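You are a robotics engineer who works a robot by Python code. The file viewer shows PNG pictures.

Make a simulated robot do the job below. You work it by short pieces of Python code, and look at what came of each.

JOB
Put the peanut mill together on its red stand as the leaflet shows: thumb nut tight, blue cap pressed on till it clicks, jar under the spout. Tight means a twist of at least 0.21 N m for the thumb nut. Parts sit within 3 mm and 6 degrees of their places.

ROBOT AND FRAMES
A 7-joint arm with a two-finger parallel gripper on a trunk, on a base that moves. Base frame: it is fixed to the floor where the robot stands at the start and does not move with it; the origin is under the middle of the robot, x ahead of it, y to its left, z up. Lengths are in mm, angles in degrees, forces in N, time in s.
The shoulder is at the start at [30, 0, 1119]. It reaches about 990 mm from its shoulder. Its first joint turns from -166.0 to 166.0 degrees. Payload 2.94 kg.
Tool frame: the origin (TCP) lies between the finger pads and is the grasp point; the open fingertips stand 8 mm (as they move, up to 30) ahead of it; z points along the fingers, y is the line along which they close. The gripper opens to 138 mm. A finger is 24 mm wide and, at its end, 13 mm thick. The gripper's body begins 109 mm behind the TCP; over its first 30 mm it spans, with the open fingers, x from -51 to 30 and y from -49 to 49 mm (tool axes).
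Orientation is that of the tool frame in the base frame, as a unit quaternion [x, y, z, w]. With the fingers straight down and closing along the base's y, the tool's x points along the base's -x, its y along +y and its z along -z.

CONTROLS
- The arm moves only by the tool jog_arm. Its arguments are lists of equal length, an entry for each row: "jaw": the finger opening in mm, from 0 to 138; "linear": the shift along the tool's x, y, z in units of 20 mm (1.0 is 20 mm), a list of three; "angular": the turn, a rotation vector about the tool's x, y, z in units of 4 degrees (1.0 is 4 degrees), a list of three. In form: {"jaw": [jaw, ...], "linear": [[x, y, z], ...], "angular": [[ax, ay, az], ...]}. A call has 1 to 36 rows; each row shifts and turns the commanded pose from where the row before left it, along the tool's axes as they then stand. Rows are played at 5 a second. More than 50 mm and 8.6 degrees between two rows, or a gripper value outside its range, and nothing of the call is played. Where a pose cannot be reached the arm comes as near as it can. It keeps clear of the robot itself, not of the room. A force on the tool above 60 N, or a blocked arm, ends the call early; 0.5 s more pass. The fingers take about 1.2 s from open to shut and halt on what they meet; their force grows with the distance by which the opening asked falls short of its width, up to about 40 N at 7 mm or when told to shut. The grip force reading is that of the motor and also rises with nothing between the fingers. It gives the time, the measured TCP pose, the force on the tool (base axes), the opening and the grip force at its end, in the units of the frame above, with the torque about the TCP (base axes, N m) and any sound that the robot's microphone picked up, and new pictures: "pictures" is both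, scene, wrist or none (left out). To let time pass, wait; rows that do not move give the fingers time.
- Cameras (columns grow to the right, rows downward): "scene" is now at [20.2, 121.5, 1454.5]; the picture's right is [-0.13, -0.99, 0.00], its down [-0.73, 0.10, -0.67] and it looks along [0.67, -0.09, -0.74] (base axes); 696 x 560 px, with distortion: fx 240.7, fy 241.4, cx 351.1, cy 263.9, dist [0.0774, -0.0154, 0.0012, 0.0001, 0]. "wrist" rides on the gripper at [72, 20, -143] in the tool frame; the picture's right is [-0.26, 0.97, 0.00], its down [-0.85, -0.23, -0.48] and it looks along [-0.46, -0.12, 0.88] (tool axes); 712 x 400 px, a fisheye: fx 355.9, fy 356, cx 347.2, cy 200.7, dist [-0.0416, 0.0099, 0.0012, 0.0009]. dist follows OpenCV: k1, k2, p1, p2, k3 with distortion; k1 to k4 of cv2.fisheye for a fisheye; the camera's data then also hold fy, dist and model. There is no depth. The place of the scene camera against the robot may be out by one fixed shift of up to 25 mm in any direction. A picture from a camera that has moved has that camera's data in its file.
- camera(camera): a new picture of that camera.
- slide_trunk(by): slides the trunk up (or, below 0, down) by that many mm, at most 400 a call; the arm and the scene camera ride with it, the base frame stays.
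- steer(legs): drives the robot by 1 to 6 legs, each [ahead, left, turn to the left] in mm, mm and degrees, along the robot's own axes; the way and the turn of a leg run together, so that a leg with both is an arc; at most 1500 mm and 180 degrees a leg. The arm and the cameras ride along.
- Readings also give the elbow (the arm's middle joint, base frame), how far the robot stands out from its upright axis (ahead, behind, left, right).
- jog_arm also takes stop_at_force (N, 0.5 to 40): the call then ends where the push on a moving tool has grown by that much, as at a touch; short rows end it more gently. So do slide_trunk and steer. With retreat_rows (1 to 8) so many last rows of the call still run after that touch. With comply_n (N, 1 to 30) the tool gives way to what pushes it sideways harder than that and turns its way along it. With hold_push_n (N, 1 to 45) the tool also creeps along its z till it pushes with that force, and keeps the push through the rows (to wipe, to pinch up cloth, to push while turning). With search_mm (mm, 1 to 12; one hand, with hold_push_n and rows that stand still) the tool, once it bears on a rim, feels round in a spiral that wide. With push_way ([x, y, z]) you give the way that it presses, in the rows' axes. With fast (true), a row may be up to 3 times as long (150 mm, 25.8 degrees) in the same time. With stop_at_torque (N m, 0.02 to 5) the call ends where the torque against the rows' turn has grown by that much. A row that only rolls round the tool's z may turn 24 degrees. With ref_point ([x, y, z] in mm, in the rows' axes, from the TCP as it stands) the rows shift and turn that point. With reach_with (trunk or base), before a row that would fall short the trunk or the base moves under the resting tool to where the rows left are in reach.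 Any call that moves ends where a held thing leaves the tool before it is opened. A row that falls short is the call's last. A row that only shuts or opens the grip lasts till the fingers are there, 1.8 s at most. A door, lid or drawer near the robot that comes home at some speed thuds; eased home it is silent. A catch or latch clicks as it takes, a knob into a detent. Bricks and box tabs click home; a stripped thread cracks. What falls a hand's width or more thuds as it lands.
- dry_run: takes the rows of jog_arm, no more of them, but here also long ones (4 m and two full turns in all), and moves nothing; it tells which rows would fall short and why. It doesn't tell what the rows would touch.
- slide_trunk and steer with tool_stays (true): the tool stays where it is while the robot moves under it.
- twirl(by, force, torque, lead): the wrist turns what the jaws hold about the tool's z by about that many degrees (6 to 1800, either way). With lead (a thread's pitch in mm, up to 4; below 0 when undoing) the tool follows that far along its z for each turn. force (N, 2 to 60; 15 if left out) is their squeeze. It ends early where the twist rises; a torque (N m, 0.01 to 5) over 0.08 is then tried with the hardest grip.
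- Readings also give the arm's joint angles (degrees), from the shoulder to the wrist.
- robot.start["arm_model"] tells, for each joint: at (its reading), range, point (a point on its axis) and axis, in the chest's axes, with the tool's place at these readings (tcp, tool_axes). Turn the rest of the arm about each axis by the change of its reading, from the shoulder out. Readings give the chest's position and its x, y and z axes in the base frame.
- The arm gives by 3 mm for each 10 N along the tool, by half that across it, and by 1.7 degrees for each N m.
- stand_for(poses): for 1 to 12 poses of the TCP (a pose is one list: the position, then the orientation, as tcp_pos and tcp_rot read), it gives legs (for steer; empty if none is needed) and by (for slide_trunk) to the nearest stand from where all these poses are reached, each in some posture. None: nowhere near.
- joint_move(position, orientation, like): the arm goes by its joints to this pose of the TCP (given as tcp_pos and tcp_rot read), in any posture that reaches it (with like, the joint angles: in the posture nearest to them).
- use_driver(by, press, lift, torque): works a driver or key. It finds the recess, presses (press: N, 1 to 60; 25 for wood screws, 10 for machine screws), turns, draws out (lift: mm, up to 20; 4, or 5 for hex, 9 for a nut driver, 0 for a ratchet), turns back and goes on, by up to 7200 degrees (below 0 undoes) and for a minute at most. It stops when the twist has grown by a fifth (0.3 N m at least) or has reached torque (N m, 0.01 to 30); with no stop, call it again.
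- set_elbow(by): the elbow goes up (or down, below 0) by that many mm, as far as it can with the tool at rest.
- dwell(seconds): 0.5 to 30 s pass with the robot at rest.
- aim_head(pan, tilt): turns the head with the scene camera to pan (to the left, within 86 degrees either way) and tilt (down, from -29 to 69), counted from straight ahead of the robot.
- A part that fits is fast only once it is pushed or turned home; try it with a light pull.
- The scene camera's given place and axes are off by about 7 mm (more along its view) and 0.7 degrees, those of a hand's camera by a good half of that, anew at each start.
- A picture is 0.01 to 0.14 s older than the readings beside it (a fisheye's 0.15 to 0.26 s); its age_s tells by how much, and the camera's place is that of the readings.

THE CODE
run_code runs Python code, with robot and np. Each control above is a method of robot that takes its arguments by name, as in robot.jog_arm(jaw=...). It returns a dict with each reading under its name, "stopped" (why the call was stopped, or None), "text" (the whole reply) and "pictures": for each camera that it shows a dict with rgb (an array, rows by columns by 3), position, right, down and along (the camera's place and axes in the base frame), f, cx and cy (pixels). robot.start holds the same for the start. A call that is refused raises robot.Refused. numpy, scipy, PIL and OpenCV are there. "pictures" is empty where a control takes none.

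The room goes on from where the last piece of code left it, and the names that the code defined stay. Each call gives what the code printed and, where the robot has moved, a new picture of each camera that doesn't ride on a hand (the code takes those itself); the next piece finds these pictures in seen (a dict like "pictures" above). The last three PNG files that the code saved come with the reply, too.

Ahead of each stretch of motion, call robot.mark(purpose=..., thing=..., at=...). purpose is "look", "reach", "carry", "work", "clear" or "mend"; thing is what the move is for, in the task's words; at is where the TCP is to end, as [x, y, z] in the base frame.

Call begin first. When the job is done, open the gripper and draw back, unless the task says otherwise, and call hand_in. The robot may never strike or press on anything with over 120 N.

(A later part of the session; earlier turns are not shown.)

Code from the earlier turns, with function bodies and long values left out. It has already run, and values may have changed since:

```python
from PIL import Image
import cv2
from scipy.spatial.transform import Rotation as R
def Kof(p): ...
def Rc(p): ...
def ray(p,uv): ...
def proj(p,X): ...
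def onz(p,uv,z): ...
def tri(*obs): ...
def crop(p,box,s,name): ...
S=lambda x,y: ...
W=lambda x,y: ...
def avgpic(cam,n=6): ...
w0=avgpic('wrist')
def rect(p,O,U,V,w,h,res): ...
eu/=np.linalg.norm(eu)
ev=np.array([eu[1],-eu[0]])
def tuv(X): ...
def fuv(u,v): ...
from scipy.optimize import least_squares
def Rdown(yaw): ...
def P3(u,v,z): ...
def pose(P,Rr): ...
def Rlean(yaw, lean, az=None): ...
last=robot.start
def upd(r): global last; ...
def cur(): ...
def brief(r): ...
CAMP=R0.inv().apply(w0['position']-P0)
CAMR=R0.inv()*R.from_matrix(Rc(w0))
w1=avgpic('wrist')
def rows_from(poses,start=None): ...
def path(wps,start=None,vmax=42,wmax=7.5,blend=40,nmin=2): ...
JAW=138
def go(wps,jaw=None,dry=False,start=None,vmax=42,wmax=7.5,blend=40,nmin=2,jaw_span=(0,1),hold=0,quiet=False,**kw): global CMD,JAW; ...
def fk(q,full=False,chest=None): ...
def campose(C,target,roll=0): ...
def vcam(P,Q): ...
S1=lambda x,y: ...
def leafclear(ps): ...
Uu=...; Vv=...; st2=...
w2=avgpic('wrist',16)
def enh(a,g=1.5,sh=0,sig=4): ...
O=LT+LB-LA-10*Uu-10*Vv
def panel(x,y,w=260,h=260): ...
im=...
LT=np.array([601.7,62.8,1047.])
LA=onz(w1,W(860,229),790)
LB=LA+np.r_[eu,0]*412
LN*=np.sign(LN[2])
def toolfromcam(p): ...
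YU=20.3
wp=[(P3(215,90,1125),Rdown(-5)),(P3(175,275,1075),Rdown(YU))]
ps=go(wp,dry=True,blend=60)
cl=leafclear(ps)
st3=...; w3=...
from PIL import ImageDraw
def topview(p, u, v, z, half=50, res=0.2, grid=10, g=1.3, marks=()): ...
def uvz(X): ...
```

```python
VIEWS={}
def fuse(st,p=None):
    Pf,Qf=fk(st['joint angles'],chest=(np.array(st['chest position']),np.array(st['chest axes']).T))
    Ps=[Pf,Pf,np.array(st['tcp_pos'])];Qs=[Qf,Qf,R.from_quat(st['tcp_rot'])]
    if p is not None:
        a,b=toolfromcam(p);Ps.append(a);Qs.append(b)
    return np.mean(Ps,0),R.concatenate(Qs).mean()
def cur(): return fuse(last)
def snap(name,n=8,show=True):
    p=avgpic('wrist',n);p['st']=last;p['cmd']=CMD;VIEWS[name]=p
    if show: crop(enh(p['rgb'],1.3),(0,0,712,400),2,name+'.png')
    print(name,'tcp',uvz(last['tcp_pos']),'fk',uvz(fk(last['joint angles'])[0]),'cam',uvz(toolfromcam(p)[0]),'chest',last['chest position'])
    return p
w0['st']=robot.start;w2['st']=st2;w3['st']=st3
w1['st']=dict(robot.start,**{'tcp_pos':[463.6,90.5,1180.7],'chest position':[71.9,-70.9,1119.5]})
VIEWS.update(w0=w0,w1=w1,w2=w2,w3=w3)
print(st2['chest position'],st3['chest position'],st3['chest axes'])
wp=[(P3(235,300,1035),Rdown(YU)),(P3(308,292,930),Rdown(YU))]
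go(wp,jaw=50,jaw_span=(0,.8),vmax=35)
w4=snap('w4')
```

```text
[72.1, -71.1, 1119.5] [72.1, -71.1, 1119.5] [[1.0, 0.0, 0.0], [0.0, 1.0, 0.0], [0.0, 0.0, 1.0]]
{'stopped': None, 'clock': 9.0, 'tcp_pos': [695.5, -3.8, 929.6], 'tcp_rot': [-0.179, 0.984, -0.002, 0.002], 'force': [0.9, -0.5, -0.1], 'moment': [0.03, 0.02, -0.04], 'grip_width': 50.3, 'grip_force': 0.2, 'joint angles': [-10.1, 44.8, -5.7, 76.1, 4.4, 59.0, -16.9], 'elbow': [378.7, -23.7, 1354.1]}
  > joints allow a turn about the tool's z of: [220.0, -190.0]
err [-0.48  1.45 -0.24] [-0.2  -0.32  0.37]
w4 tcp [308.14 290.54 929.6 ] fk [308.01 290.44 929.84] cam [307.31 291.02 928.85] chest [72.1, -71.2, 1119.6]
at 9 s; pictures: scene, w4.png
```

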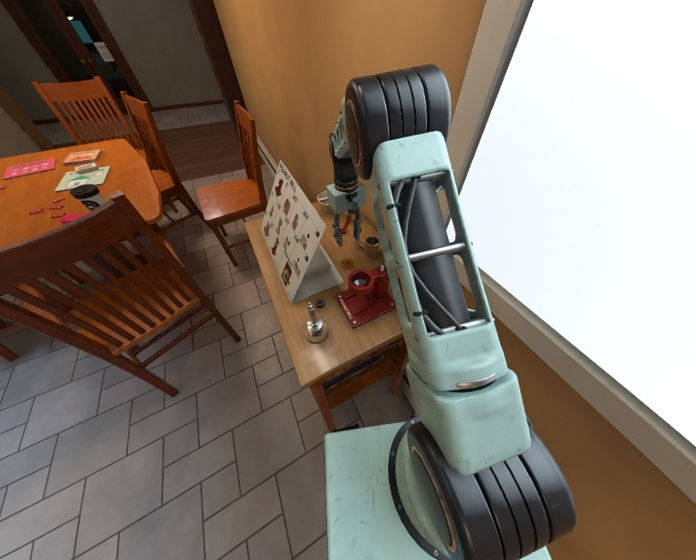

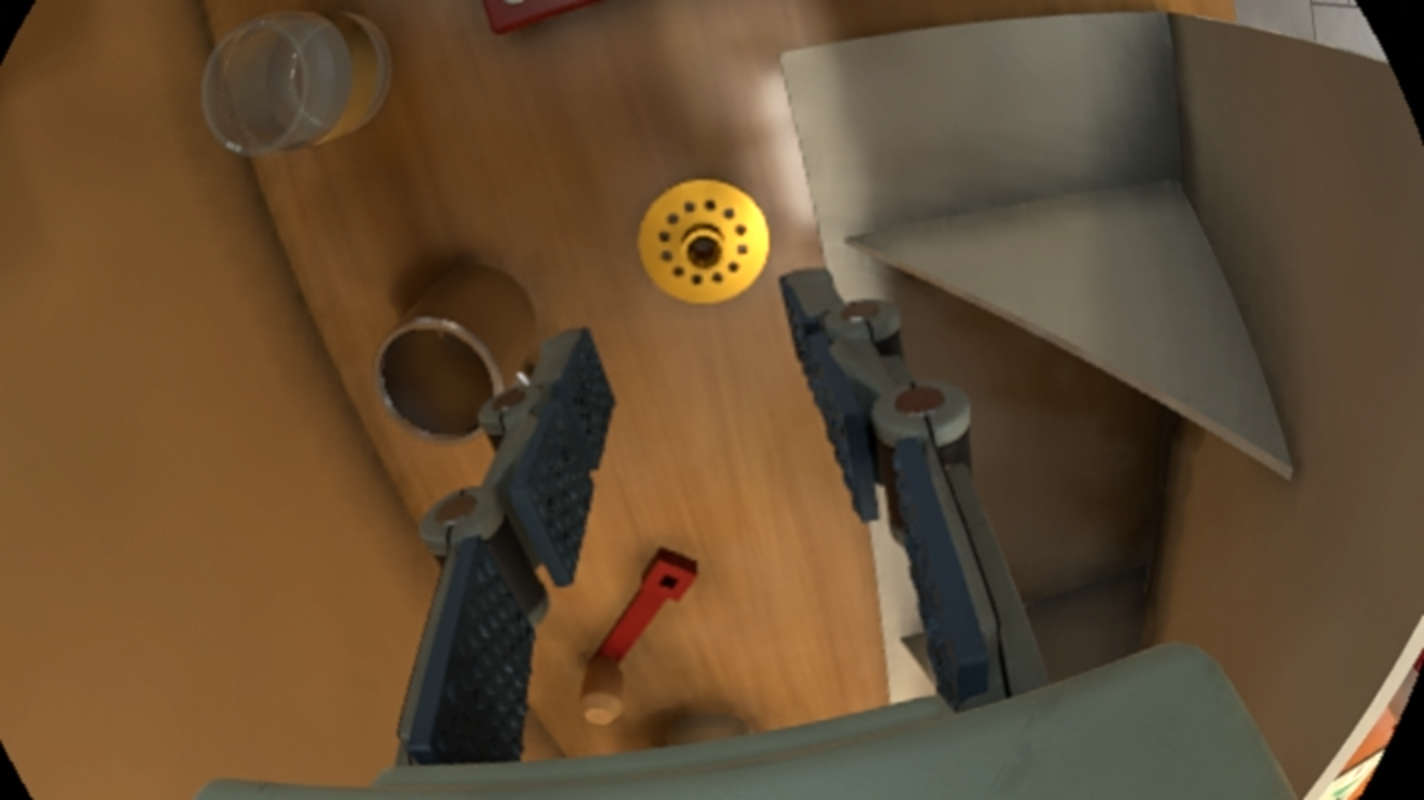

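```python
def tiles(items,half=12,s=12,cols=5,name='t.png',g=1.5):
    ims=[]
    for p,uv,lab in items:
        x,y=uv;M=np.array([[1/s,0,x-half],[0,1/s,y-half]])
        a=cv2.warpAffine(p['rgb'],M,(2*half*s,2*half*s),flags=cv2.INTER_CUBIC|cv2.WARP_INVERSE_MAP)
        im=Image.fromarray(enh(a,g));d=ImageDraw.Draw(im);c=half*s
        for sg in(-1,1): d.line([c+sg*5,c,c+sg*14,c],fill='lime');d.line([c,c+sg*5,c,c+sg*14],fill='lime')
        d.text((3,3),lab,fill='yellow');d.rectangle([0,0,2*c-1,2*c-1],outline='white');ims.append(np.array(im))
    while len(ims)%cols: ims.append(ims[0]*0)
    Image.fromarray(np.vstack([np.hstack(ims[i:i+cols]) for i in range(0,len(ims),cols)])).save(name)
FO=[('w3',W(419,406),(12,-1)),('w3',W(455,480),(-12,-1)),('w3',W(970,264),(12,1)),('w3',W(976,351),(-12,1)),('w4',W(586,329),(12,-1)),('w4',W(616,403),(-12,-1)),('w4',W(779,277),(12,1)),('w4',W(797,357),(-12,1))]
tiles([(VIEWS[v],uv,v+str(k)) for v,uv,k in FO],cols=4,half=14,g=2,name='f.png')
tc=vcam(np.zeros(3),R.identity())
for v,uv,k in FO:
    d=ray(tc,uv);print(v,k,tc['position']+d*(k[0]-tc['position'][0])/d[0],onz(tc,uv,8))
OBS={'scr1':{'w0':(526,285),'w1':(582,174),'w2':(92,229),'w3':(780,5)},
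'scr2':{'w0':(606,379),'w1':(664,277),'w2':(227,232),'w3':(822,169)},
'scr3':{'w0':(416,373),'w1':(455,275),'w3':(559,65)},
'scr4':{'w1':(535,370),'w3':(610,223)},
'nut':{'w0':(674,342),'w1':(738,236),'w2':(220,137),'w3':(930,156)},
'stud':{'w1':(461,391),'w2':(133,534),'w3':(573,179)},
'plate':{'w0':(615,516),'w1':(664,439),'w3':(728,372),'w4':(704,242)},
'hub':{'w1':(664,448),'w3':(729,381),'w4':(704,251)},
'leafplate':{'w0':(610,441),'w1':(663,352),'w3':(775,260),'w4':(780,54)},
'crankhole':{'w1':(715,589),'w3':(702,578),'w4':(669,581)},
'lug':{'w1':(641,547),'w3':(641,499)},
'barrel':{'w0':(531,609),'w1':(572,540),'w3':(572,465),'w4':(438,380)},
'ring':{'w0':(490,432),'w1':(549,315),'w2':(107,431),'w3':(735,124)},
'leaftop':{'w0':(623,642),'w1':(712,522),'w2':(190,655),'w3':(983,477)},
'basecorner':{'w1':(535,386),'w3':(596,246),'w4':(495,33)}}
OBS={k:{v:W(*uv) for v,uv in o.items()} for k,o in OBS.items()}
it=[(VIEWS[v],uv,k+' '+v) for k,o in OBS.items() for v,uv in o.items() if k not in('ring','barrel')]
tiles(it[:24],half=10,s=12,cols=6,name='t1.png',g=1.3);tiles(it[24:],half=10,s=12,cols=6,name='t2.png',g=1.3)
```

```text
w3 (12, -1) [ 12.   -67.35   6.29] [ 11.31 -68.37   8.  ]
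w3 (-12, -1) [-12.   -68.29   7.7 ] [-12.17 -68.47   8.  ]
w3 (12, 1) [12.   72.03  9.36] [12.53 71.58  8.  ]
w3 (-12, 1) [-12.    71.76  11.24] [-10.23  70.71   8.  ]
w4 (12, -1) [ 12.   -24.48  28.03] [ 19.04 -19.06   8.  ]
w4 (-12, -1) [-12.   -24.15  30.08] [ -1.27 -18.28   8.  ]
w4 (12, 1) [12.   27.36 30.2 ] [19.71 26.65  8.  ]
w4 (-12, 1) [-12.    27.24  31.57] [-0.64 26.51  8.  ]
at 9 s; pictures: f.png, t1.png, t2.png
```

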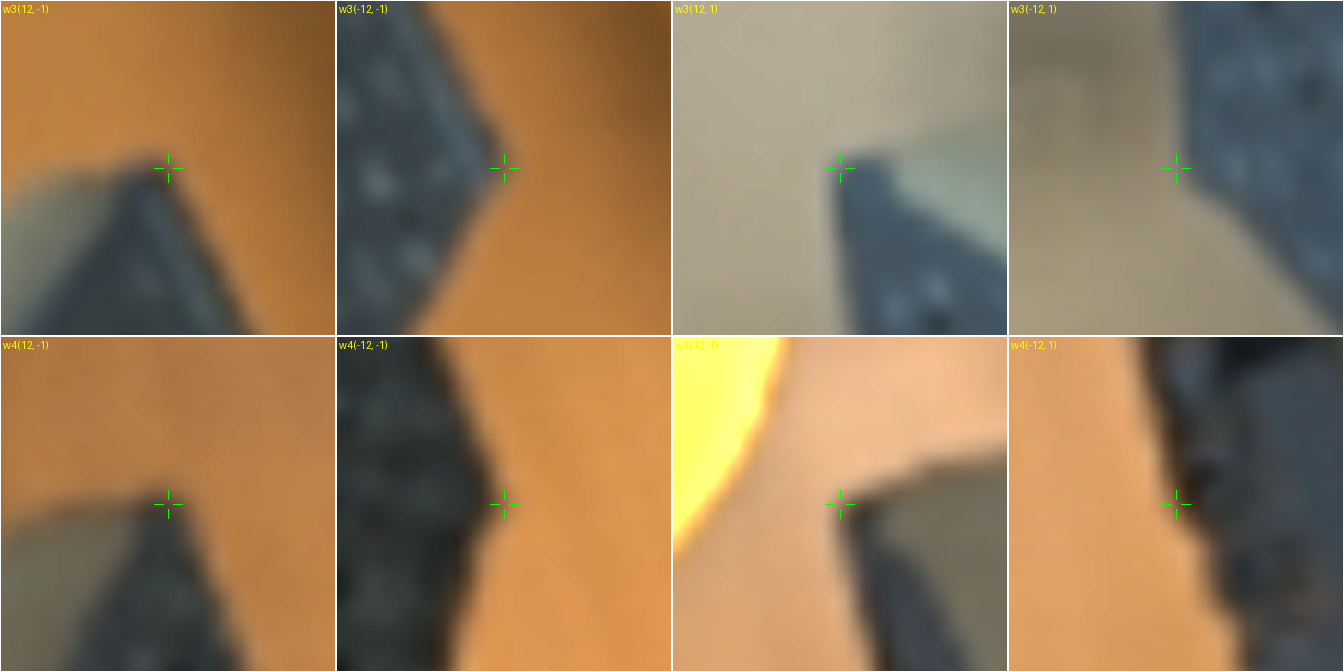

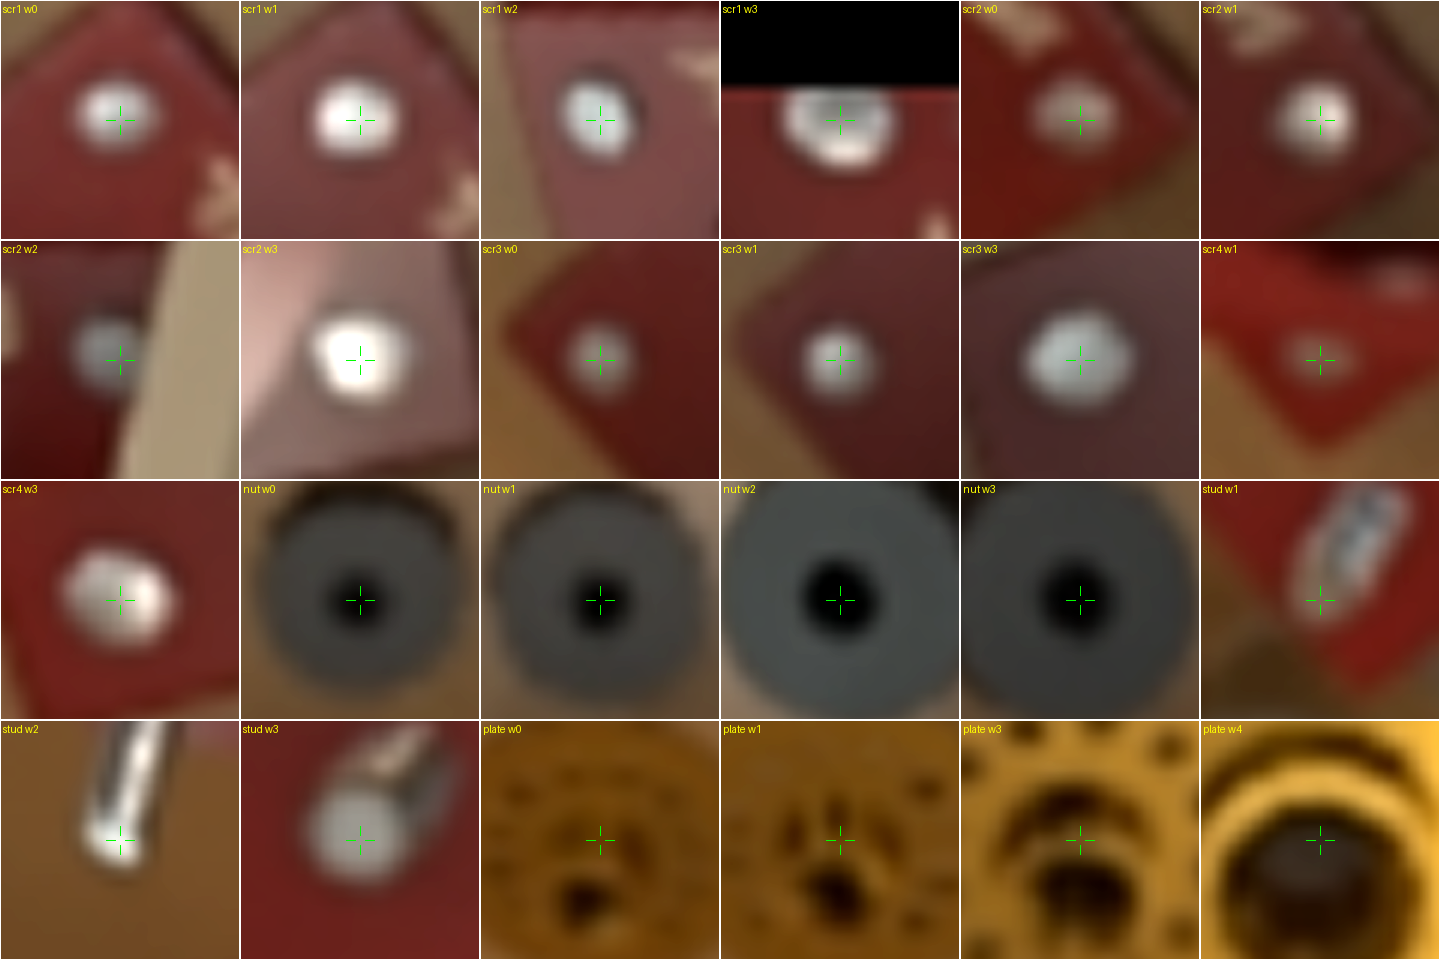

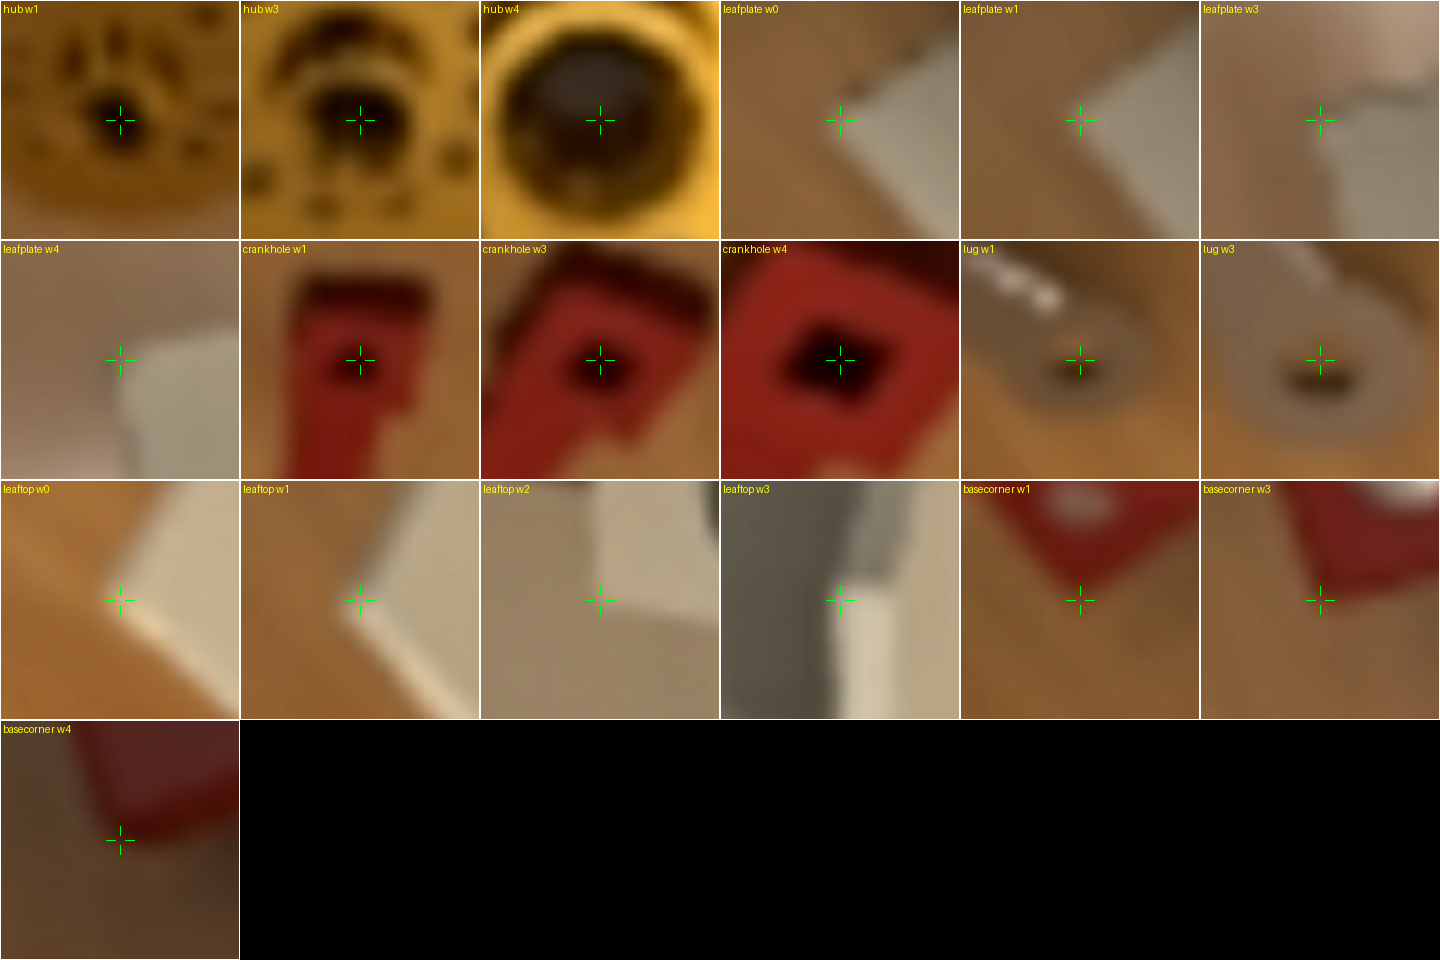

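```python
def adj(k,v,dx,dy): OBS[k][v]=(OBS[k][v][0]+dx,OBS[k][v][1]+dy)
adj('scr1','w0',-.2,-.4);adj('scr1','w1',-.3,-.1);adj('scr2','w0',-.3,-.4);adj('scr2','w1',-.3,0);adj('scr2','w2',-.6,-.3);adj('scr3','w0',.1,.1);adj('scr3','w1',0,.4);adj('scr4','w3',-.1,-.2);adj('nut','w0',-.2,-.1);adj('nut','w1',0,.2);adj('nut','w3',-.2,0);adj('stud','w2',-.5,.1);adj('stud','w3',-.4,-.3);adj('crankhole','w1',-.6,.2);adj('crankhole','w4',-.5,.3);adj('leafplate','w3',-.5,-.8);adj('leafplate','w1',-.8,0);adj('leafplate','w0',-.6,0);adj('leafplate','w4',-.4,-.6);adj('hub','w4',0,.5);adj('hub','w3',0,.6)
OBS.pop('basecorner');OBS['leaftop'].pop('w2');adj('leaftop','w0',-1,0);adj('leaftop','w1',-1.5,.5);adj('leaftop','w3',-.2,-1)
ms=[(fuse(p['st'])[1].inv().apply(p['position']-fuse(p['st'])[0]),fuse(p['st'])[1].inv()*R.from_matrix(Rc(p))) for p in VIEWS.values()]
print(np.array([m[0] for m in ms]));CAMR=R.concatenate([m[1] for m in ms]).mean();CAMP=np.array([72.,20,-143]);print(CAMR.as_matrix().T.round(4).tolist(),[np.degrees((CAMR.inv()*m[1]).as_rotvec()) for m in ms])
def fish(c):
    c=np.atleast_2d(c);r=np.hypot(c[:,0],c[:,1])+1e-12;th=np.arctan2(r,c[:,2]);k=w0['dist'];td=th*(1+k[0]*th**2+k[1]*th**4+k[2]*th**6+k[3]*th**8)
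    return np.c_[w0['f']*td*c[:,0]/r+w0['cx'],w0['fy']*td*c[:,1]/r+w0['cy']]
SAMEZ=[['scr1','scr2','scr3','scr4']];SAMEXY=[['plate','hub']];SIG={'ring':.7,'barrel':.7,'leaftop':1,'leafplate':.6}
FSIG=[.6,.6,.6,1.2,.6,.6,.6,2.5]
PT={}
def BA(verbose=True):
    global MP,MR,PT,CAL,TOOL
    vs=[v for v in VIEWS if any(v in o for o in OBS.values())];ks=[k for k in OBS if len(OBS[k])>1]
    base={v:fuse(VIEWS[v]['st'],VIEWS[v]) for v in vs}
    X0=np.array([PT[k] if k in PT else tri(*[(VIEWS[v],uv) for v,uv in OBS[k].items()])[0] for k in ks])
    x0=np.r_[np.zeros(9+6*len(vs)),X0.ravel()]
    ob={v:([i for i,k in enumerate(ks) if v in OBS[k]],np.array([OBS[k][v] for k in ks if v in OBS[k]]),np.array([SIG.get(k,.35) for k in ks if v in OBS[k]])) for v in vs}
    def unpack(x):
        mp=CAMP+x[:3];mr=CAMR*R.from_rotvec(np.radians(x[3:6]));d=x[9:9+6*len(vs)].reshape(-1,6)
        T={v:(base[v][0]+d[i,:3],R.from_rotvec(np.radians(d[i,3:]))*base[v][1]) for i,v in enumerate(vs)}
        return mp,mr,d,T,x[9+6*len(vs):].reshape(-1,3)
    def res(x,show=False):
        mp,mr,d,T,X=unpack(x);out=[x[:3]/3,x[3:6]/.4,x[6:9]/np.array([1,.7,.7])]
        for i,v in enumerate(vs):
            out+= [d[i,:3]/VIEWS[v].get('sig',.5),d[i,3:]/.1]
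            if not len(ob[v][0]): continue
            P,Q=T[v];e=fish((Q*mr).inv().apply(X[ob[v][0]]-P-Q.apply(mp)))-ob[v][1];out.append((e/ob[v][2][:,None]).ravel())
            if show: print(v,d[i],'rms',np.sqrt((e**2).mean()).round(2),[(ks[j],ee.round(1)) for j,ee in zip(ob[v][0],e) if abs(ee).max()>1])
        for (v,uv,k),sg in zip(FO,FSIG):
            wd=VIEWS[v]['st']['grip_width'];F=np.array([k[0]*(1+x[7]/12),k[1]*(wd/2+x[8]),8 if wd>130 else 29+x[6]]);e=fish(mr.inv().apply(F-mp))[0]-uv;out.append(e/sg)
            if show: print('f',e,end=' ')
        for g in SAMEZ:
            z=X[[ks.index(k) for k in g],2];out.append((z-z.mean())/.2)
        for g in SAMEXY:
            z=X[[ks.index(k) for k in g],:2];out.append((z-z.mean(0)).ravel()/.2)
        return np.concatenate(out)
    s=least_squares(res,x0,loss='soft_l1',f_scale=2);MP,MR,d,TOOL,X=unpack(s.x);PT.update(zip(ks,X))
    sd=np.sqrt(np.diag(np.linalg.pinv(s.jac.T@s.jac)))
    if verbose:
        res(s.x,True);print()
        for i,k in enumerate(ks): print(k,uvz(PT[k]),sd[9+6*len(vs)+3*i:][:3])
    print('mount',s.x[:9],'sd',sd[:9])
def cam(v):
    p=VIEWS[v];P,Q=TOOL[v] if v in TOOL else fuse(p['st'],p);q=dict(p);M=(Q*MR).as_matrix();q.update(position=P+Q.apply(MP),right=M[:,0],down=M[:,1],along=M[:,2],P=P,Q=Q);return q
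VIEWS['w0']['sig']=1.5
BA()
```

```text
[[  72.13   21.08 -143.03]
 [  72.83   20.98 -142.49]
 [  72.17   19.25 -142.45]
 [  71.58   20.43 -143.25]
 [  73.35   20.91 -141.84]]
[[-0.2614, 0.9652, 0.0], [-0.8494, -0.23, -0.475], [-0.4585, -0.1242, 0.88]] [array([ 0.08, -0.11, -0.08]), array([0.04, 0.06, 0.04]), array([-0.14,  0.02,  0.04]), array([ 0.03,  0.01, -0.04]), array([-0.01,  0.03,  0.04])]
w0 [ 1.23  0.68 -0.02  0.02 -0.04  0.  ] rms 0.34 []
w1 [ 0.27 -0.24 -0.08  0.02  0.01  0.01] rms 0.3 []
w2 [-0.    0.19 -0.07  0.04  0.05  0.02] rms 0.39 []
w3 [-0.39  0.39  0.24  0.02 -0.07  0.02] rms 0.23 []
w4 [-0.02 -0.43 -0.09 -0.05  0.03  0.  ] rms 0.17 []
f [-0.22 -0.11] f [ 0.13 -0.19] f [-0.51  0.2 ] f [1.31 0.67] f [ 0.58 -0.54] f [-0.62  0.22] f [0.17 0.29] f [0.66 0.37] 
scr1 [ 87.51 197.57 792.77] [0.94 0.8  1.29]
scr2 [191.31 197.57 792.82] [0.85 0.7  1.28]
scr3 [ 87.12 331.21 792.81] [0.9  0.93 1.3 ]
scr4 [190.91 331.57 792.83] [0.89 0.81 1.3 ]
nut [196.46 130.34 798.48] [0.87 0.73 1.22]
stud [139.   315.54 932.92] [0.66 0.61 1.33]
plate [313.77 287.97 783.18] [0.87 0.64 2.01]
hub [313.74 288.02 798.58] [0.88 0.62 2.  ]
leafplate [243.75 238.88 784.25] [0.93 0.73 1.99]
crankhole [480.56 351.37 794.42] [3.28 0.78 3.79]
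lug [388.86 372.78 799.18] [2.78 0.92 3.95]
barrel [320.36 393.58 844.39] [2.22 1.45 3.73]
ring [139.01 245.8  907.98] [0.78 0.72 1.44]
leaftop [ 244.61  199.25 1043.3 ] [1.14 0.7  1.54]
mount [-0.18 -1.26  0.67  0.16  0.26  0.41  0.08 -0.35  0.59] sd [0.59 0.42 0.85 0.16 0.11 0.12 0.58 0.16 0.29]
at 9 s; pictures: none, as the robot has not moved
```

```python
go([(P3(313.8,288,842),Rdown(YU))],jaw=34,vmax=30)
w5=snap('w5');c=cam('w5')
Image.fromarray(np.hstack([topview(c,314,288,783,35,.1,g=1,marks=[(313.8,288,27)]),topview(c,314,288,798.5,35,.1,g=1,marks=[(313.8,288,9)])])).save('b.png')
```

```text
{'stopped': None, 'clock': 10.4, 'tcp_pos': [700.0, 0.3, 842.3], 'tcp_rot': [-0.177, 0.984, 0.002, -0.002], 'force': [0.3, -0.1, 0.4], 'moment': [0.0, -0.02, 0.0], 'grip_width': 33.5, 'grip_force': 0.1, 'joint angles': [-9.5, 53.3, -4.6, 75.6, 5.2, 51.4, -16.8], 'elbow': [403.4, -23.1, 1309.4]}
  > joints allow a turn about the tool's z of: [220.0, -190.0]
err [0.22 0.22 0.82] [0.3  0.19 0.02]
w5 tcp [313.79 288.26 842.3 ] fk [314.24 287.68 843.09] cam [312.44 288.53 842.5 ] chest [72.2, -71.2, 1119.7]
at 10 s; pictures: scene, w5.png, b.png
```

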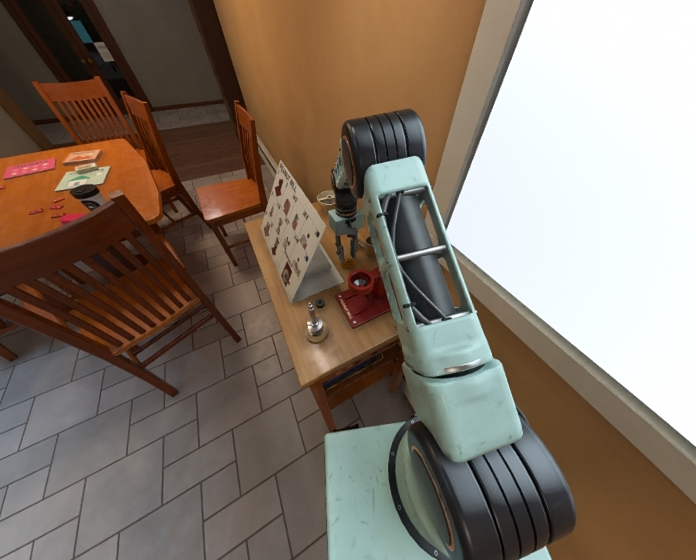

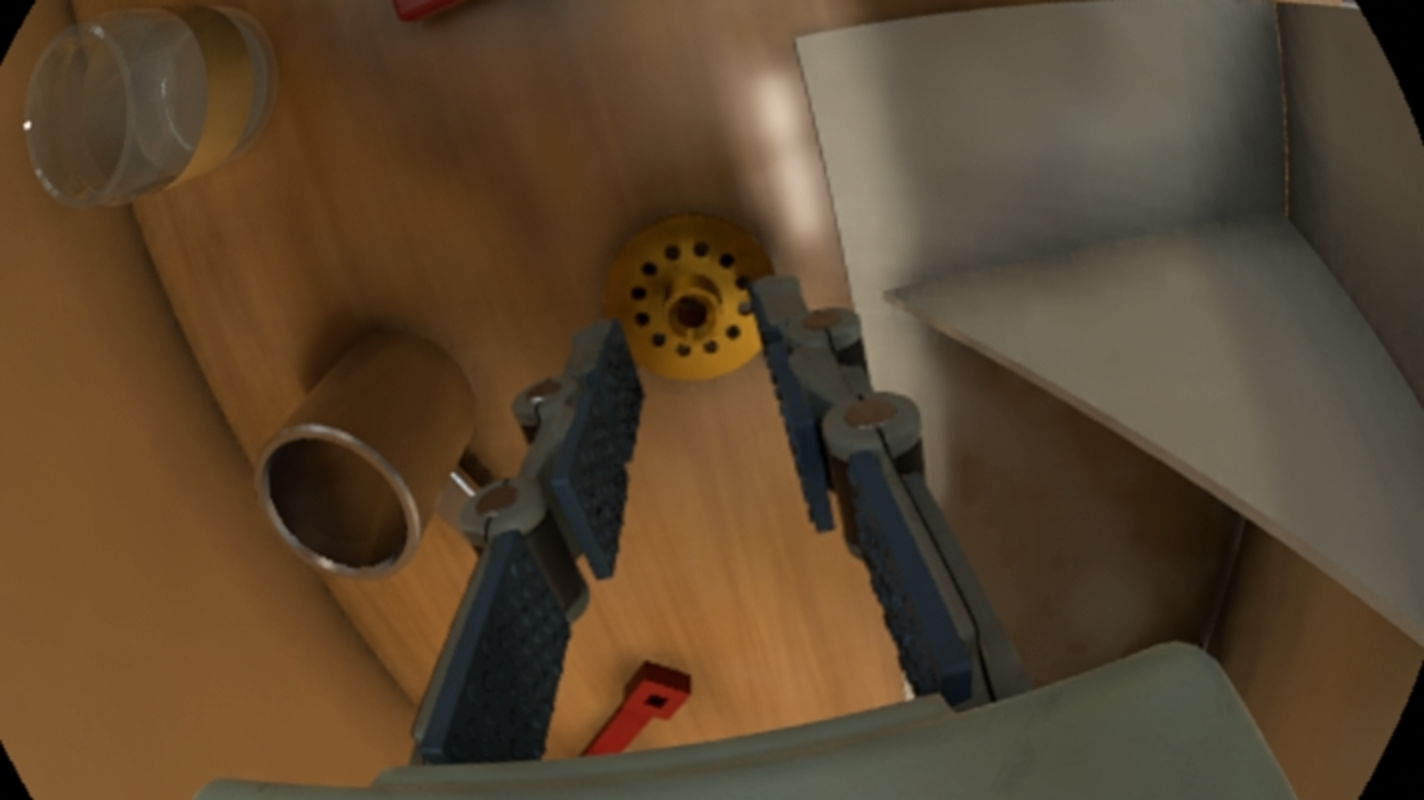

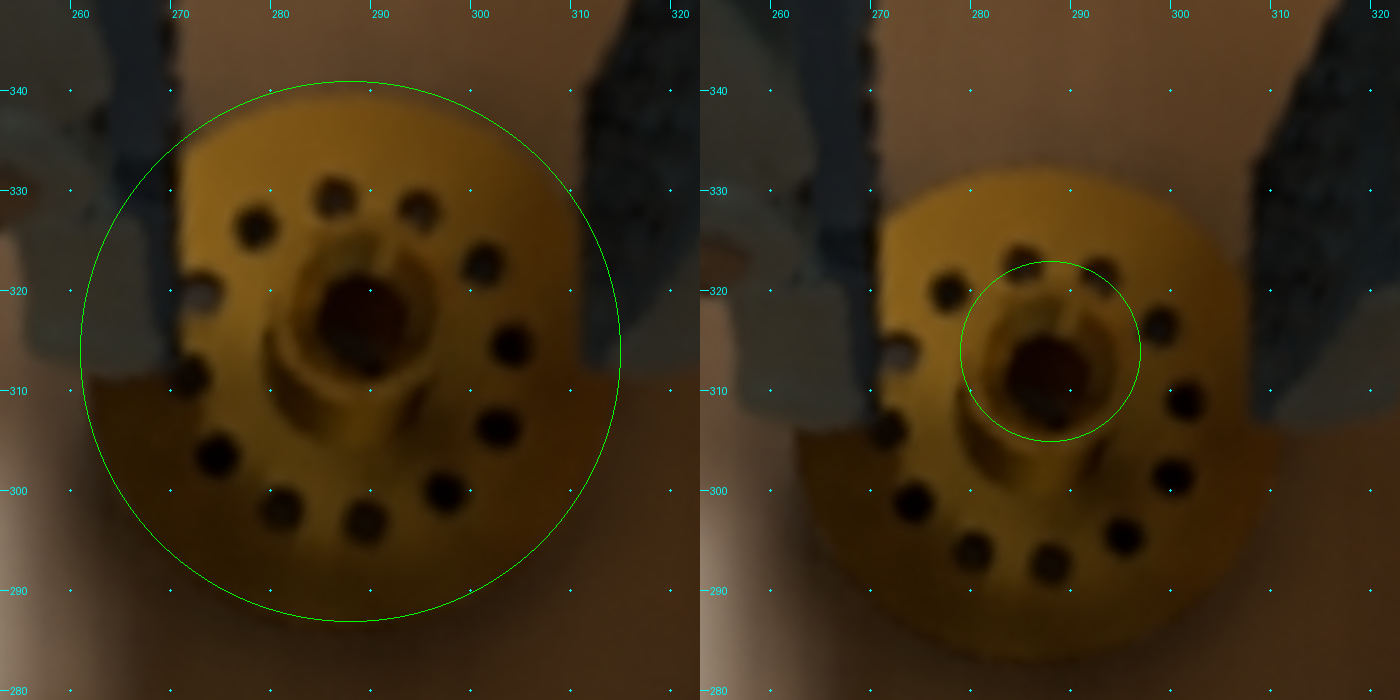

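```python
def addtv(k,v,u_,v_,z,c=None):
    OBS.setdefault(k,{})[v]=tuple(proj(c or cam(v),P3(u_,v_,z)))
addtv('plate','w5',313.0,287.9,783,c);addtv('hub','w5',312.4,288,798.5,c)
OBS['leafplate']['w5']=W(795,38);OBS['crankhole']['w5']=W(657,702);OBS['barrel']['w5']=W(339,502)
BA()
```

```text
w0 [ 1.3   0.82  0.19  0.03 -0.03  0.02] rms 0.38 [('barrel', array([ 0.1, -1.1]))]
w1 [ 0.27 -0.23  0.02  0.02 -0.01  0.05] rms 0.3 []
w2 [-0.    0.31 -0.16  0.08  0.03  0.01] rms 0.41 [('ring', array([-0.4, -1. ]))]
w3 [-0.43  0.33  0.11  0.02 -0.07  0.01] rms 0.25 []
w4 [ 0.02 -0.47 -0.66 -0.06  0.06  0.04] rms 0.33 []
w5 [-0.02 -0.05  0.68 -0.02 -0.01 -0.08] rms 0.28 []
f [-0.13 -0.1 ] f [ 0.15 -0.14] f [-0.64  0.18] f [1.25 0.65] f [ 0.57 -0.49] f [-0.68  0.25] f [0.26 0.28] f [0.74 0.34] 
scr1 [ 86.35 197.22 791.51] [0.78 0.71 1.25]
scr2 [190.47 197.2  791.53] [0.72 0.6  1.24]
scr3 [ 85.97 331.28 791.53] [0.76 0.8  1.26]
scr4 [190.05 331.61 791.55] [0.78 0.67 1.26]
nut [195.62 129.79 797.37] [0.74 0.64 1.16]
stud [138.46 315.71 931.93] [0.63 0.57 1.32]
plate [313.79 288.16 780.44] [0.75 0.45 1.84]
hub [313.74 288.27 795.5 ] [0.77 0.44 1.81]
leafplate [243.53 238.7  781.59] [0.71 0.55 1.74]
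crankhole [483.09 352.03 789.53] [2.34 0.62 2.45]
lug [389.62 373.53 795.64] [2.72 0.79 3.8 ]
barrel [322.76 396.87 836.72] [1.56 1.09 2.34]
ring [138.38 245.66 907.18] [0.72 0.67 1.45]
leaftop [ 244.62  199.11 1042.77] [1.14 0.69 1.54]
mount [-0.57 -1.29  0.06  0.37  0.23  0.41  0.29 -0.34  0.71] sd [0.54 0.39 0.84 0.13 0.1  0.12 0.58 0.16 0.3 ]
at 10 s; pictures: none, as the robot has not moved
```

```python
def grip(w,n=1,**kw):
    global JAW
    r=upd(robot.jog_arm(jaw=[w]*n,linear=[[0,0,0]]*n,angular=[[0,0,0]]*n,**kw));JAW=w;brief(r);return r
go([(P3(313.8,288.2,814),Rdown(YU))],jaw=29,vmax=20)
grip(8)
w6=snap('w6')
```

```text
{'stopped': None, 'clock': 11.8, 'tcp_pos': [700.4, 0.4, 813.4], 'tcp_rot': [-0.175, 0.985, -0.003, 0.0], 'force': [0.3, -0.4, 1.5], 'moment': [0.04, 0.03, 0.01], 'grip_width': 27.7, 'grip_force': 0.1, 'joint angles': [-9.8, 56.1, -4.8, 75.5, 4.9, 48.4, -16.4], 'elbow': [414.5, -19.5, 1291.9]}
  > joints allow a turn about the tool's z of: [220.0, -190.0]
err [ 0.86 -0.48  0.05] [-0.31 -0.18 -0.07]
{'stopped': None, 'clock': 12.6, 'tcp_pos': [700.2, -0.1, 812.9], 'tcp_rot': [-0.175, 0.985, -0.002, 0.0], 'force': [0.2, 0.1, -0.2], 'moment': [-0.02, 0.0, 0.01], 'grip_width': 17.9, 'grip_force': 38.2, 'joint angles': [-9.7, 56.1, -4.7, 75.6, 4.9, 48.4, -16.4], 'elbow': [414.5, -19.5, 1291.9]}
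  > mean force: [-0.01, 0.13, 0.69]
  > joints allow a turn about the tool's z of: [220.0, -190.0]
w6 tcp [313.84 288.7  812.9 ] fk [313.82 288.99 813.67] cam [313.78 289.08 812.78] chest [72.1, -71.1, 1119.6]
at 13 s; pictures: scene, w6.png
```

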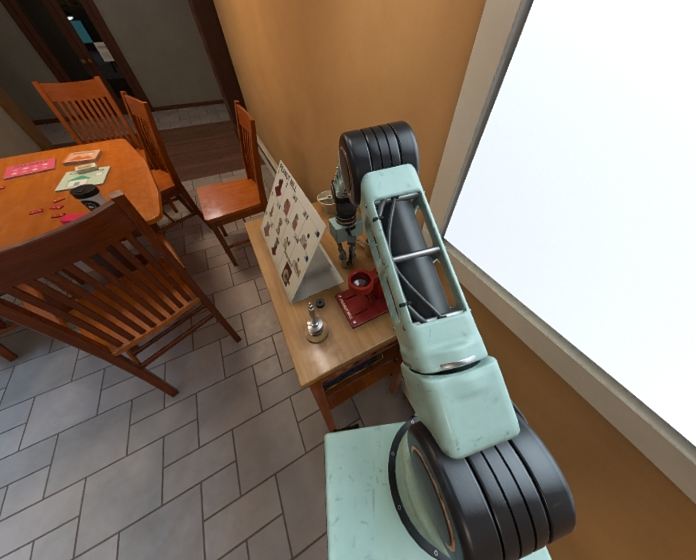

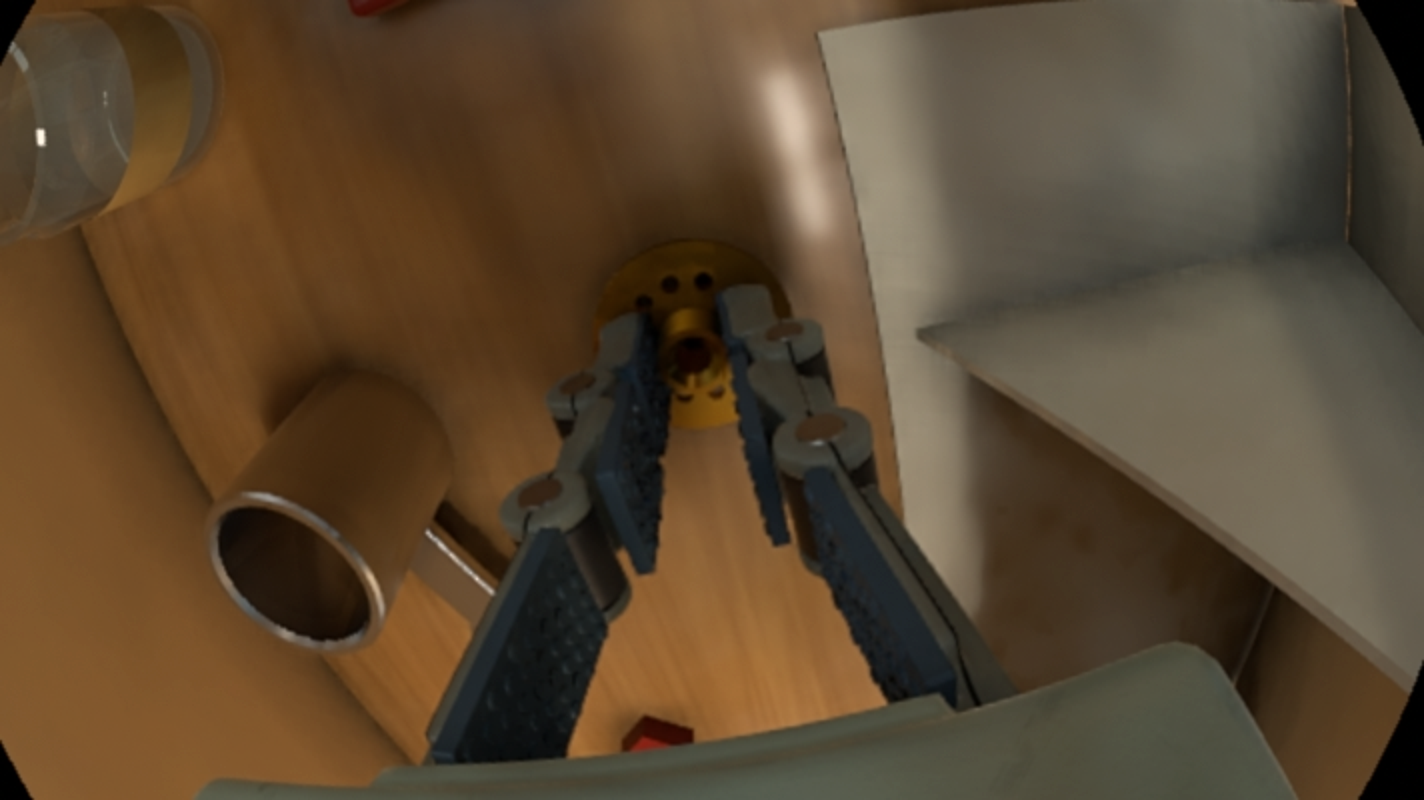

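```python
LT=P3(244.6,197,1044);LA=P3(244.6,48,781);LB=P3(660,48,781);LN=np.cross(LB-LA,LT-LA);LN/=np.linalg.norm(LN);LN*=np.sign(LN[2])
robot.mark(purpose='carry',thing='brass grinding plate',at=P3(138.4,245.7,920).tolist())
go([(P3(305,290,900),Rdown(YU)),(P3(240,285,1000),Rdown(YU)),(P3(155,255,1000),Rdown(YU)),(P3(138.4,245.7,975),Rdown(YU))],vmax=36,blend=35)
w7=snap('w7');c=cam('w7')
Image.fromarray(np.hstack([topview(c,138.4,245.7,907.2,45,.125,marks=[(138.4,245.7,37.5),(138.4,245.7,29)]),topview(c,138.4,315.7,932,45,.125,marks=[(138.4,315.7,3)])])).save('b.png')
```

```text
{'stopped': None, 'clock': 15.3, 'tcp_pos': [519.4, -21.9, 974.1], 'tcp_rot': [-0.176, 0.984, 0.0, -0.001], 'force': [0.6, -0.1, -1.1], 'moment': [-0.02, 0.0, -0.01], 'grip_width': 17.9, 'grip_force': 37.8, 'joint angles': [-11.3, 16.9, -5.1, 114.8, 2.0, 48.5, -15.2], 'elbow': [237.4, -46.4, 1456.7]}
  > joints allow a turn about the tool's z of: [240.0, -210.0]
err [-1.12 -0.59 -0.15] [-0.01  0.12 -0.01]
w7 tcp [136.7  246.43 974.1 ] fk [137.37 245.58 975.22] cam [137.28 245.03 975.39] chest [72.1, -71.2, 1119.6]
at 15 s; pictures: scene, w7.png, b.png
```

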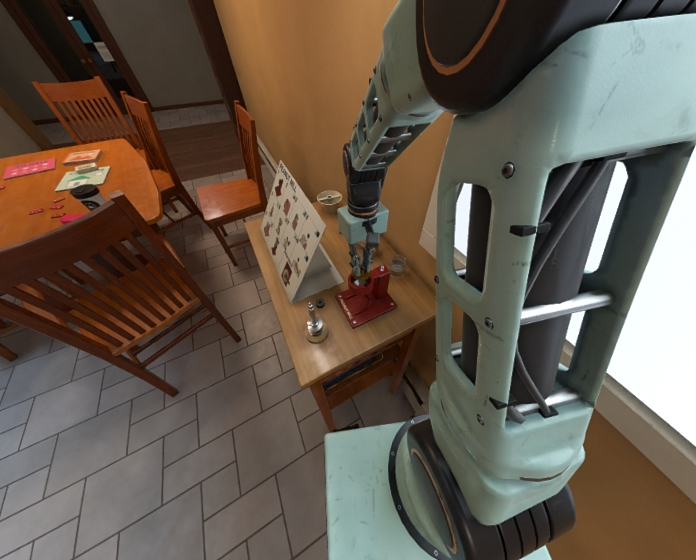

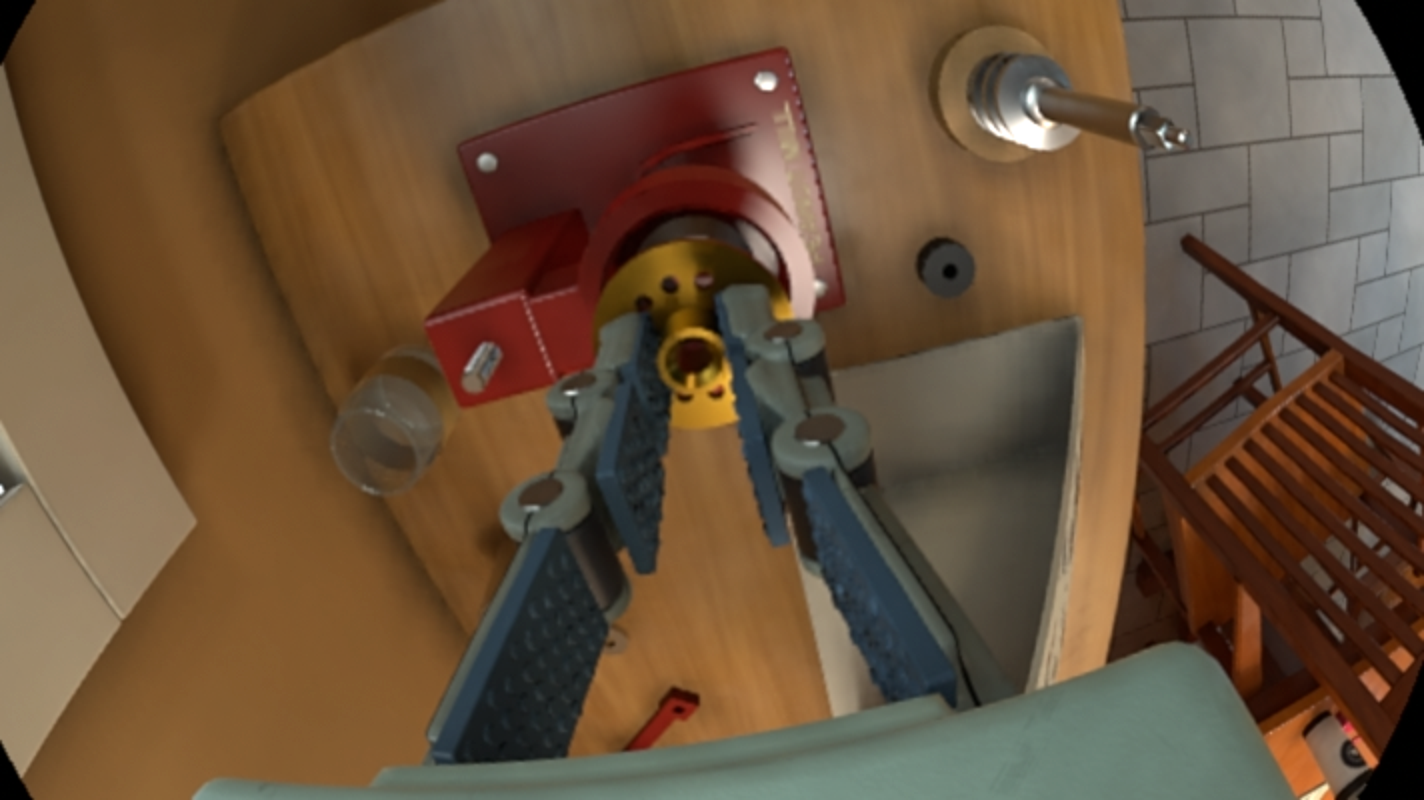

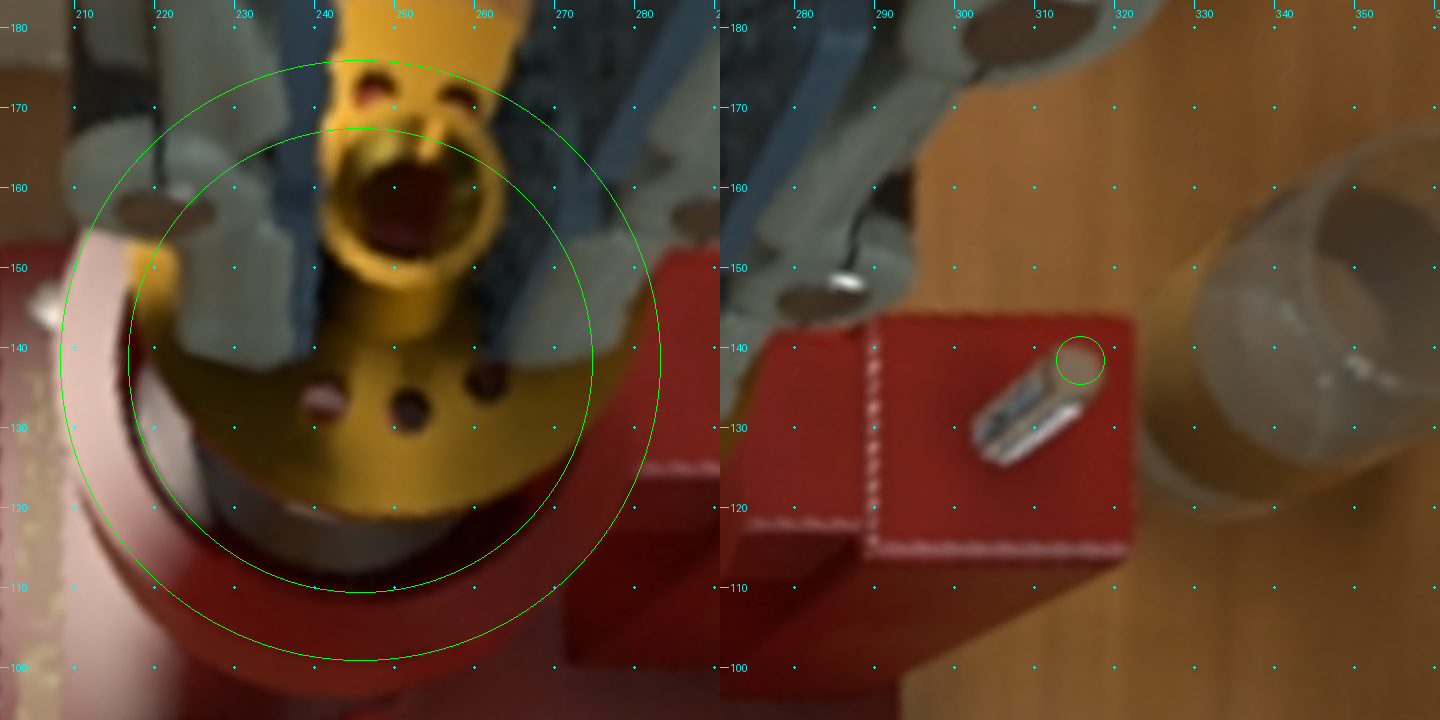

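```python
from scipy.ndimage import map_coordinates, gaussian_filter1d
def edgepts(c,C,r,angs,band=2.0,ax=None,thr=3):
    e1,e2=(np.r_[eu,0],np.r_[ev,0]) if ax is None else ax
    out=[];rs=np.arange(r-band-.6,r+band+.61,.1);img=c['rgb'].astype(float)
    for a in np.radians(angs):
        X=C+rs[:,None]*(np.cos(a)*e1+np.sin(a)*e2);uv=proj(c,X)
        if uv.min()<1 or uv[:,0].max()>710 or uv[:,1].max()>398: continue
        val=np.array([map_coordinates(img[...,k],[uv[:,1],uv[:,0]],order=1) for k in range(3)])
        pxs=np.linalg.norm(uv[1]-uv[0]);g=np.linalg.norm(gaussian_filter1d(val,max(1,.6/pxs),axis=1,order=1,mode='nearest'),axis=0)/pxs
        i=6+np.argmax(g[6:-6])
        if g[i]>thr and 6<i<len(g)-7: out.append(uv[i])
    return np.array(out)
def fitcirc(data,C,r,fixz=False):
    def res(x):
        return np.concatenate([np.linalg.norm(onz(c,uv,C[2] if fixz else x[2])[:,:2]-x[:2],axis=1)-x[3] for c,uv in data])
    s=least_squares(res,np.r_[C,r],loss='cauchy',f_scale=.25);return s.x[:3],s.x[3],np.median(abs(s.fun))
for k,uv in dict(scr1=(766,81),scr3=(487,162),nut=(950,271),crankhole=(680,709)).items(): OBS[k]['w7']=W(*uv)
addtv('stud','w7',137.2,315.6,932,c)
OBS['leafplate']['w6']=W(817,32);OBS['barrel']['w6']=W(296,571)
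BA(False)
C=PT['ring'];al=np.arange(0,360,5);no=al[(al<55)|(al>125)]
for nm,r,dz,spec in [('outer',37.5,0,dict(w1=no,w2=no,w3=no,w7=np.arange(130,290,4))),('inner',29.5,0,dict(w1=al,w2=al,w3=al,w7=np.arange(130,285,4))),('funnel',21,-23,dict(w1=al[(al<150)|(al>330)],w3=al))]:
    data=[(cam(v),edgepts(cam(v),C+[0,0,dz],r,a)) for v,a in spec.items()]
    X,rr,e=fitcirc(data,C+[0,0,dz],r);print(nm,uvz(X),rr,e)
    for (v,a),d in zip(spec.items(),data):
        X1,r1,e=fitcirc([d],X,rr,True);print('  ',v,len(d[1]),uvz(X1),round(r1,2),round(e,2))
def tcam(v):
    q=dict(VIEWS[v]);M=MR.as_matrix();q.update(position=MP,right=M[:,0],down=M[:,1],along=M[:,2]);return q
AX=(np.array([1.,0,0]),np.array([0,1.,0]));t=tcam('w7')
for z in (31,33,35):
    e=edgepts(t,np.array([0,0,z]),26.5,np.r_[np.arange(-70,80,4),np.arange(165,200,3)],ax=AX);print(z,fitcirc([(t,e)],np.array([0,0,z]),26.5,True))
print({k:uvz(PT[k]) for k in('plate','hub','stud')},uvz(cam('w7')['P']),uvz(cam('w6')['P']))
```

```text
mount [-0.43 -1.09  0.15  0.3   0.19  0.4   0.27 -0.33  0.71] sd [0.51 0.37 0.82 0.11 0.09 0.11 0.58 0.16 0.29]
outer [138.25 245.36 909.36] 37.11657679260279 0.2463858824053844
   w1 56 [ 138.13  245.48 -139.27] 37.08 0.17
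   w2 40 [138.16 245.05 909.36] 37.0 0.31
   w3 55 [ 138.43  245.34 -139.27] 37.17 0.16
   w7 35 [138.71 245.45 909.36] 37.57 0.2
inner [138.29 245.33 908.76] 29.5143622529901 0.4627937265058186
   w1 71 [137.71 245.12 908.31] 28.18 0.31
   w2 65 [ 138.7   244.48 1957.63] 28.23 0.41
   w3 71 [138.3  245.36 908.75] 29.62 0.1
   w7 38 [138.49 245.35 909.78] 29.75 0.12
funnel [138.85 245.05 882.7 ] 21.39303067809366 0.21152097184751106
   w1 35 [137.97 245.1  882.7 ] 21.47 0.14
   w3 71 [138.95 245.01 882.7 ] 21.41 0.15
31 (array([ 0.23,  0.13, 31.  ]), np.float64(27.349094860527266), np.float64(0.10532539418886344))
33 (array([-0.59, -0.1 , 33.04]), np.float64(27.627991674862596), np.float64(0.1002624492745916))
35 (array([-1.42, -0.37, 33.63]), np.float64(27.92589654010854), np.float64(0.16134852317367532))
{'plate': array([313.65, 288.33, 780.75]), 'hub': array([313.6 , 288.43, 795.78]), 'stud': array([138.2 , 315.79, 932.26])} [138.15 245.92 975.02] [313.72 288.77 812.92]
at 15 s; pictures: none, as the robot has not moved
```

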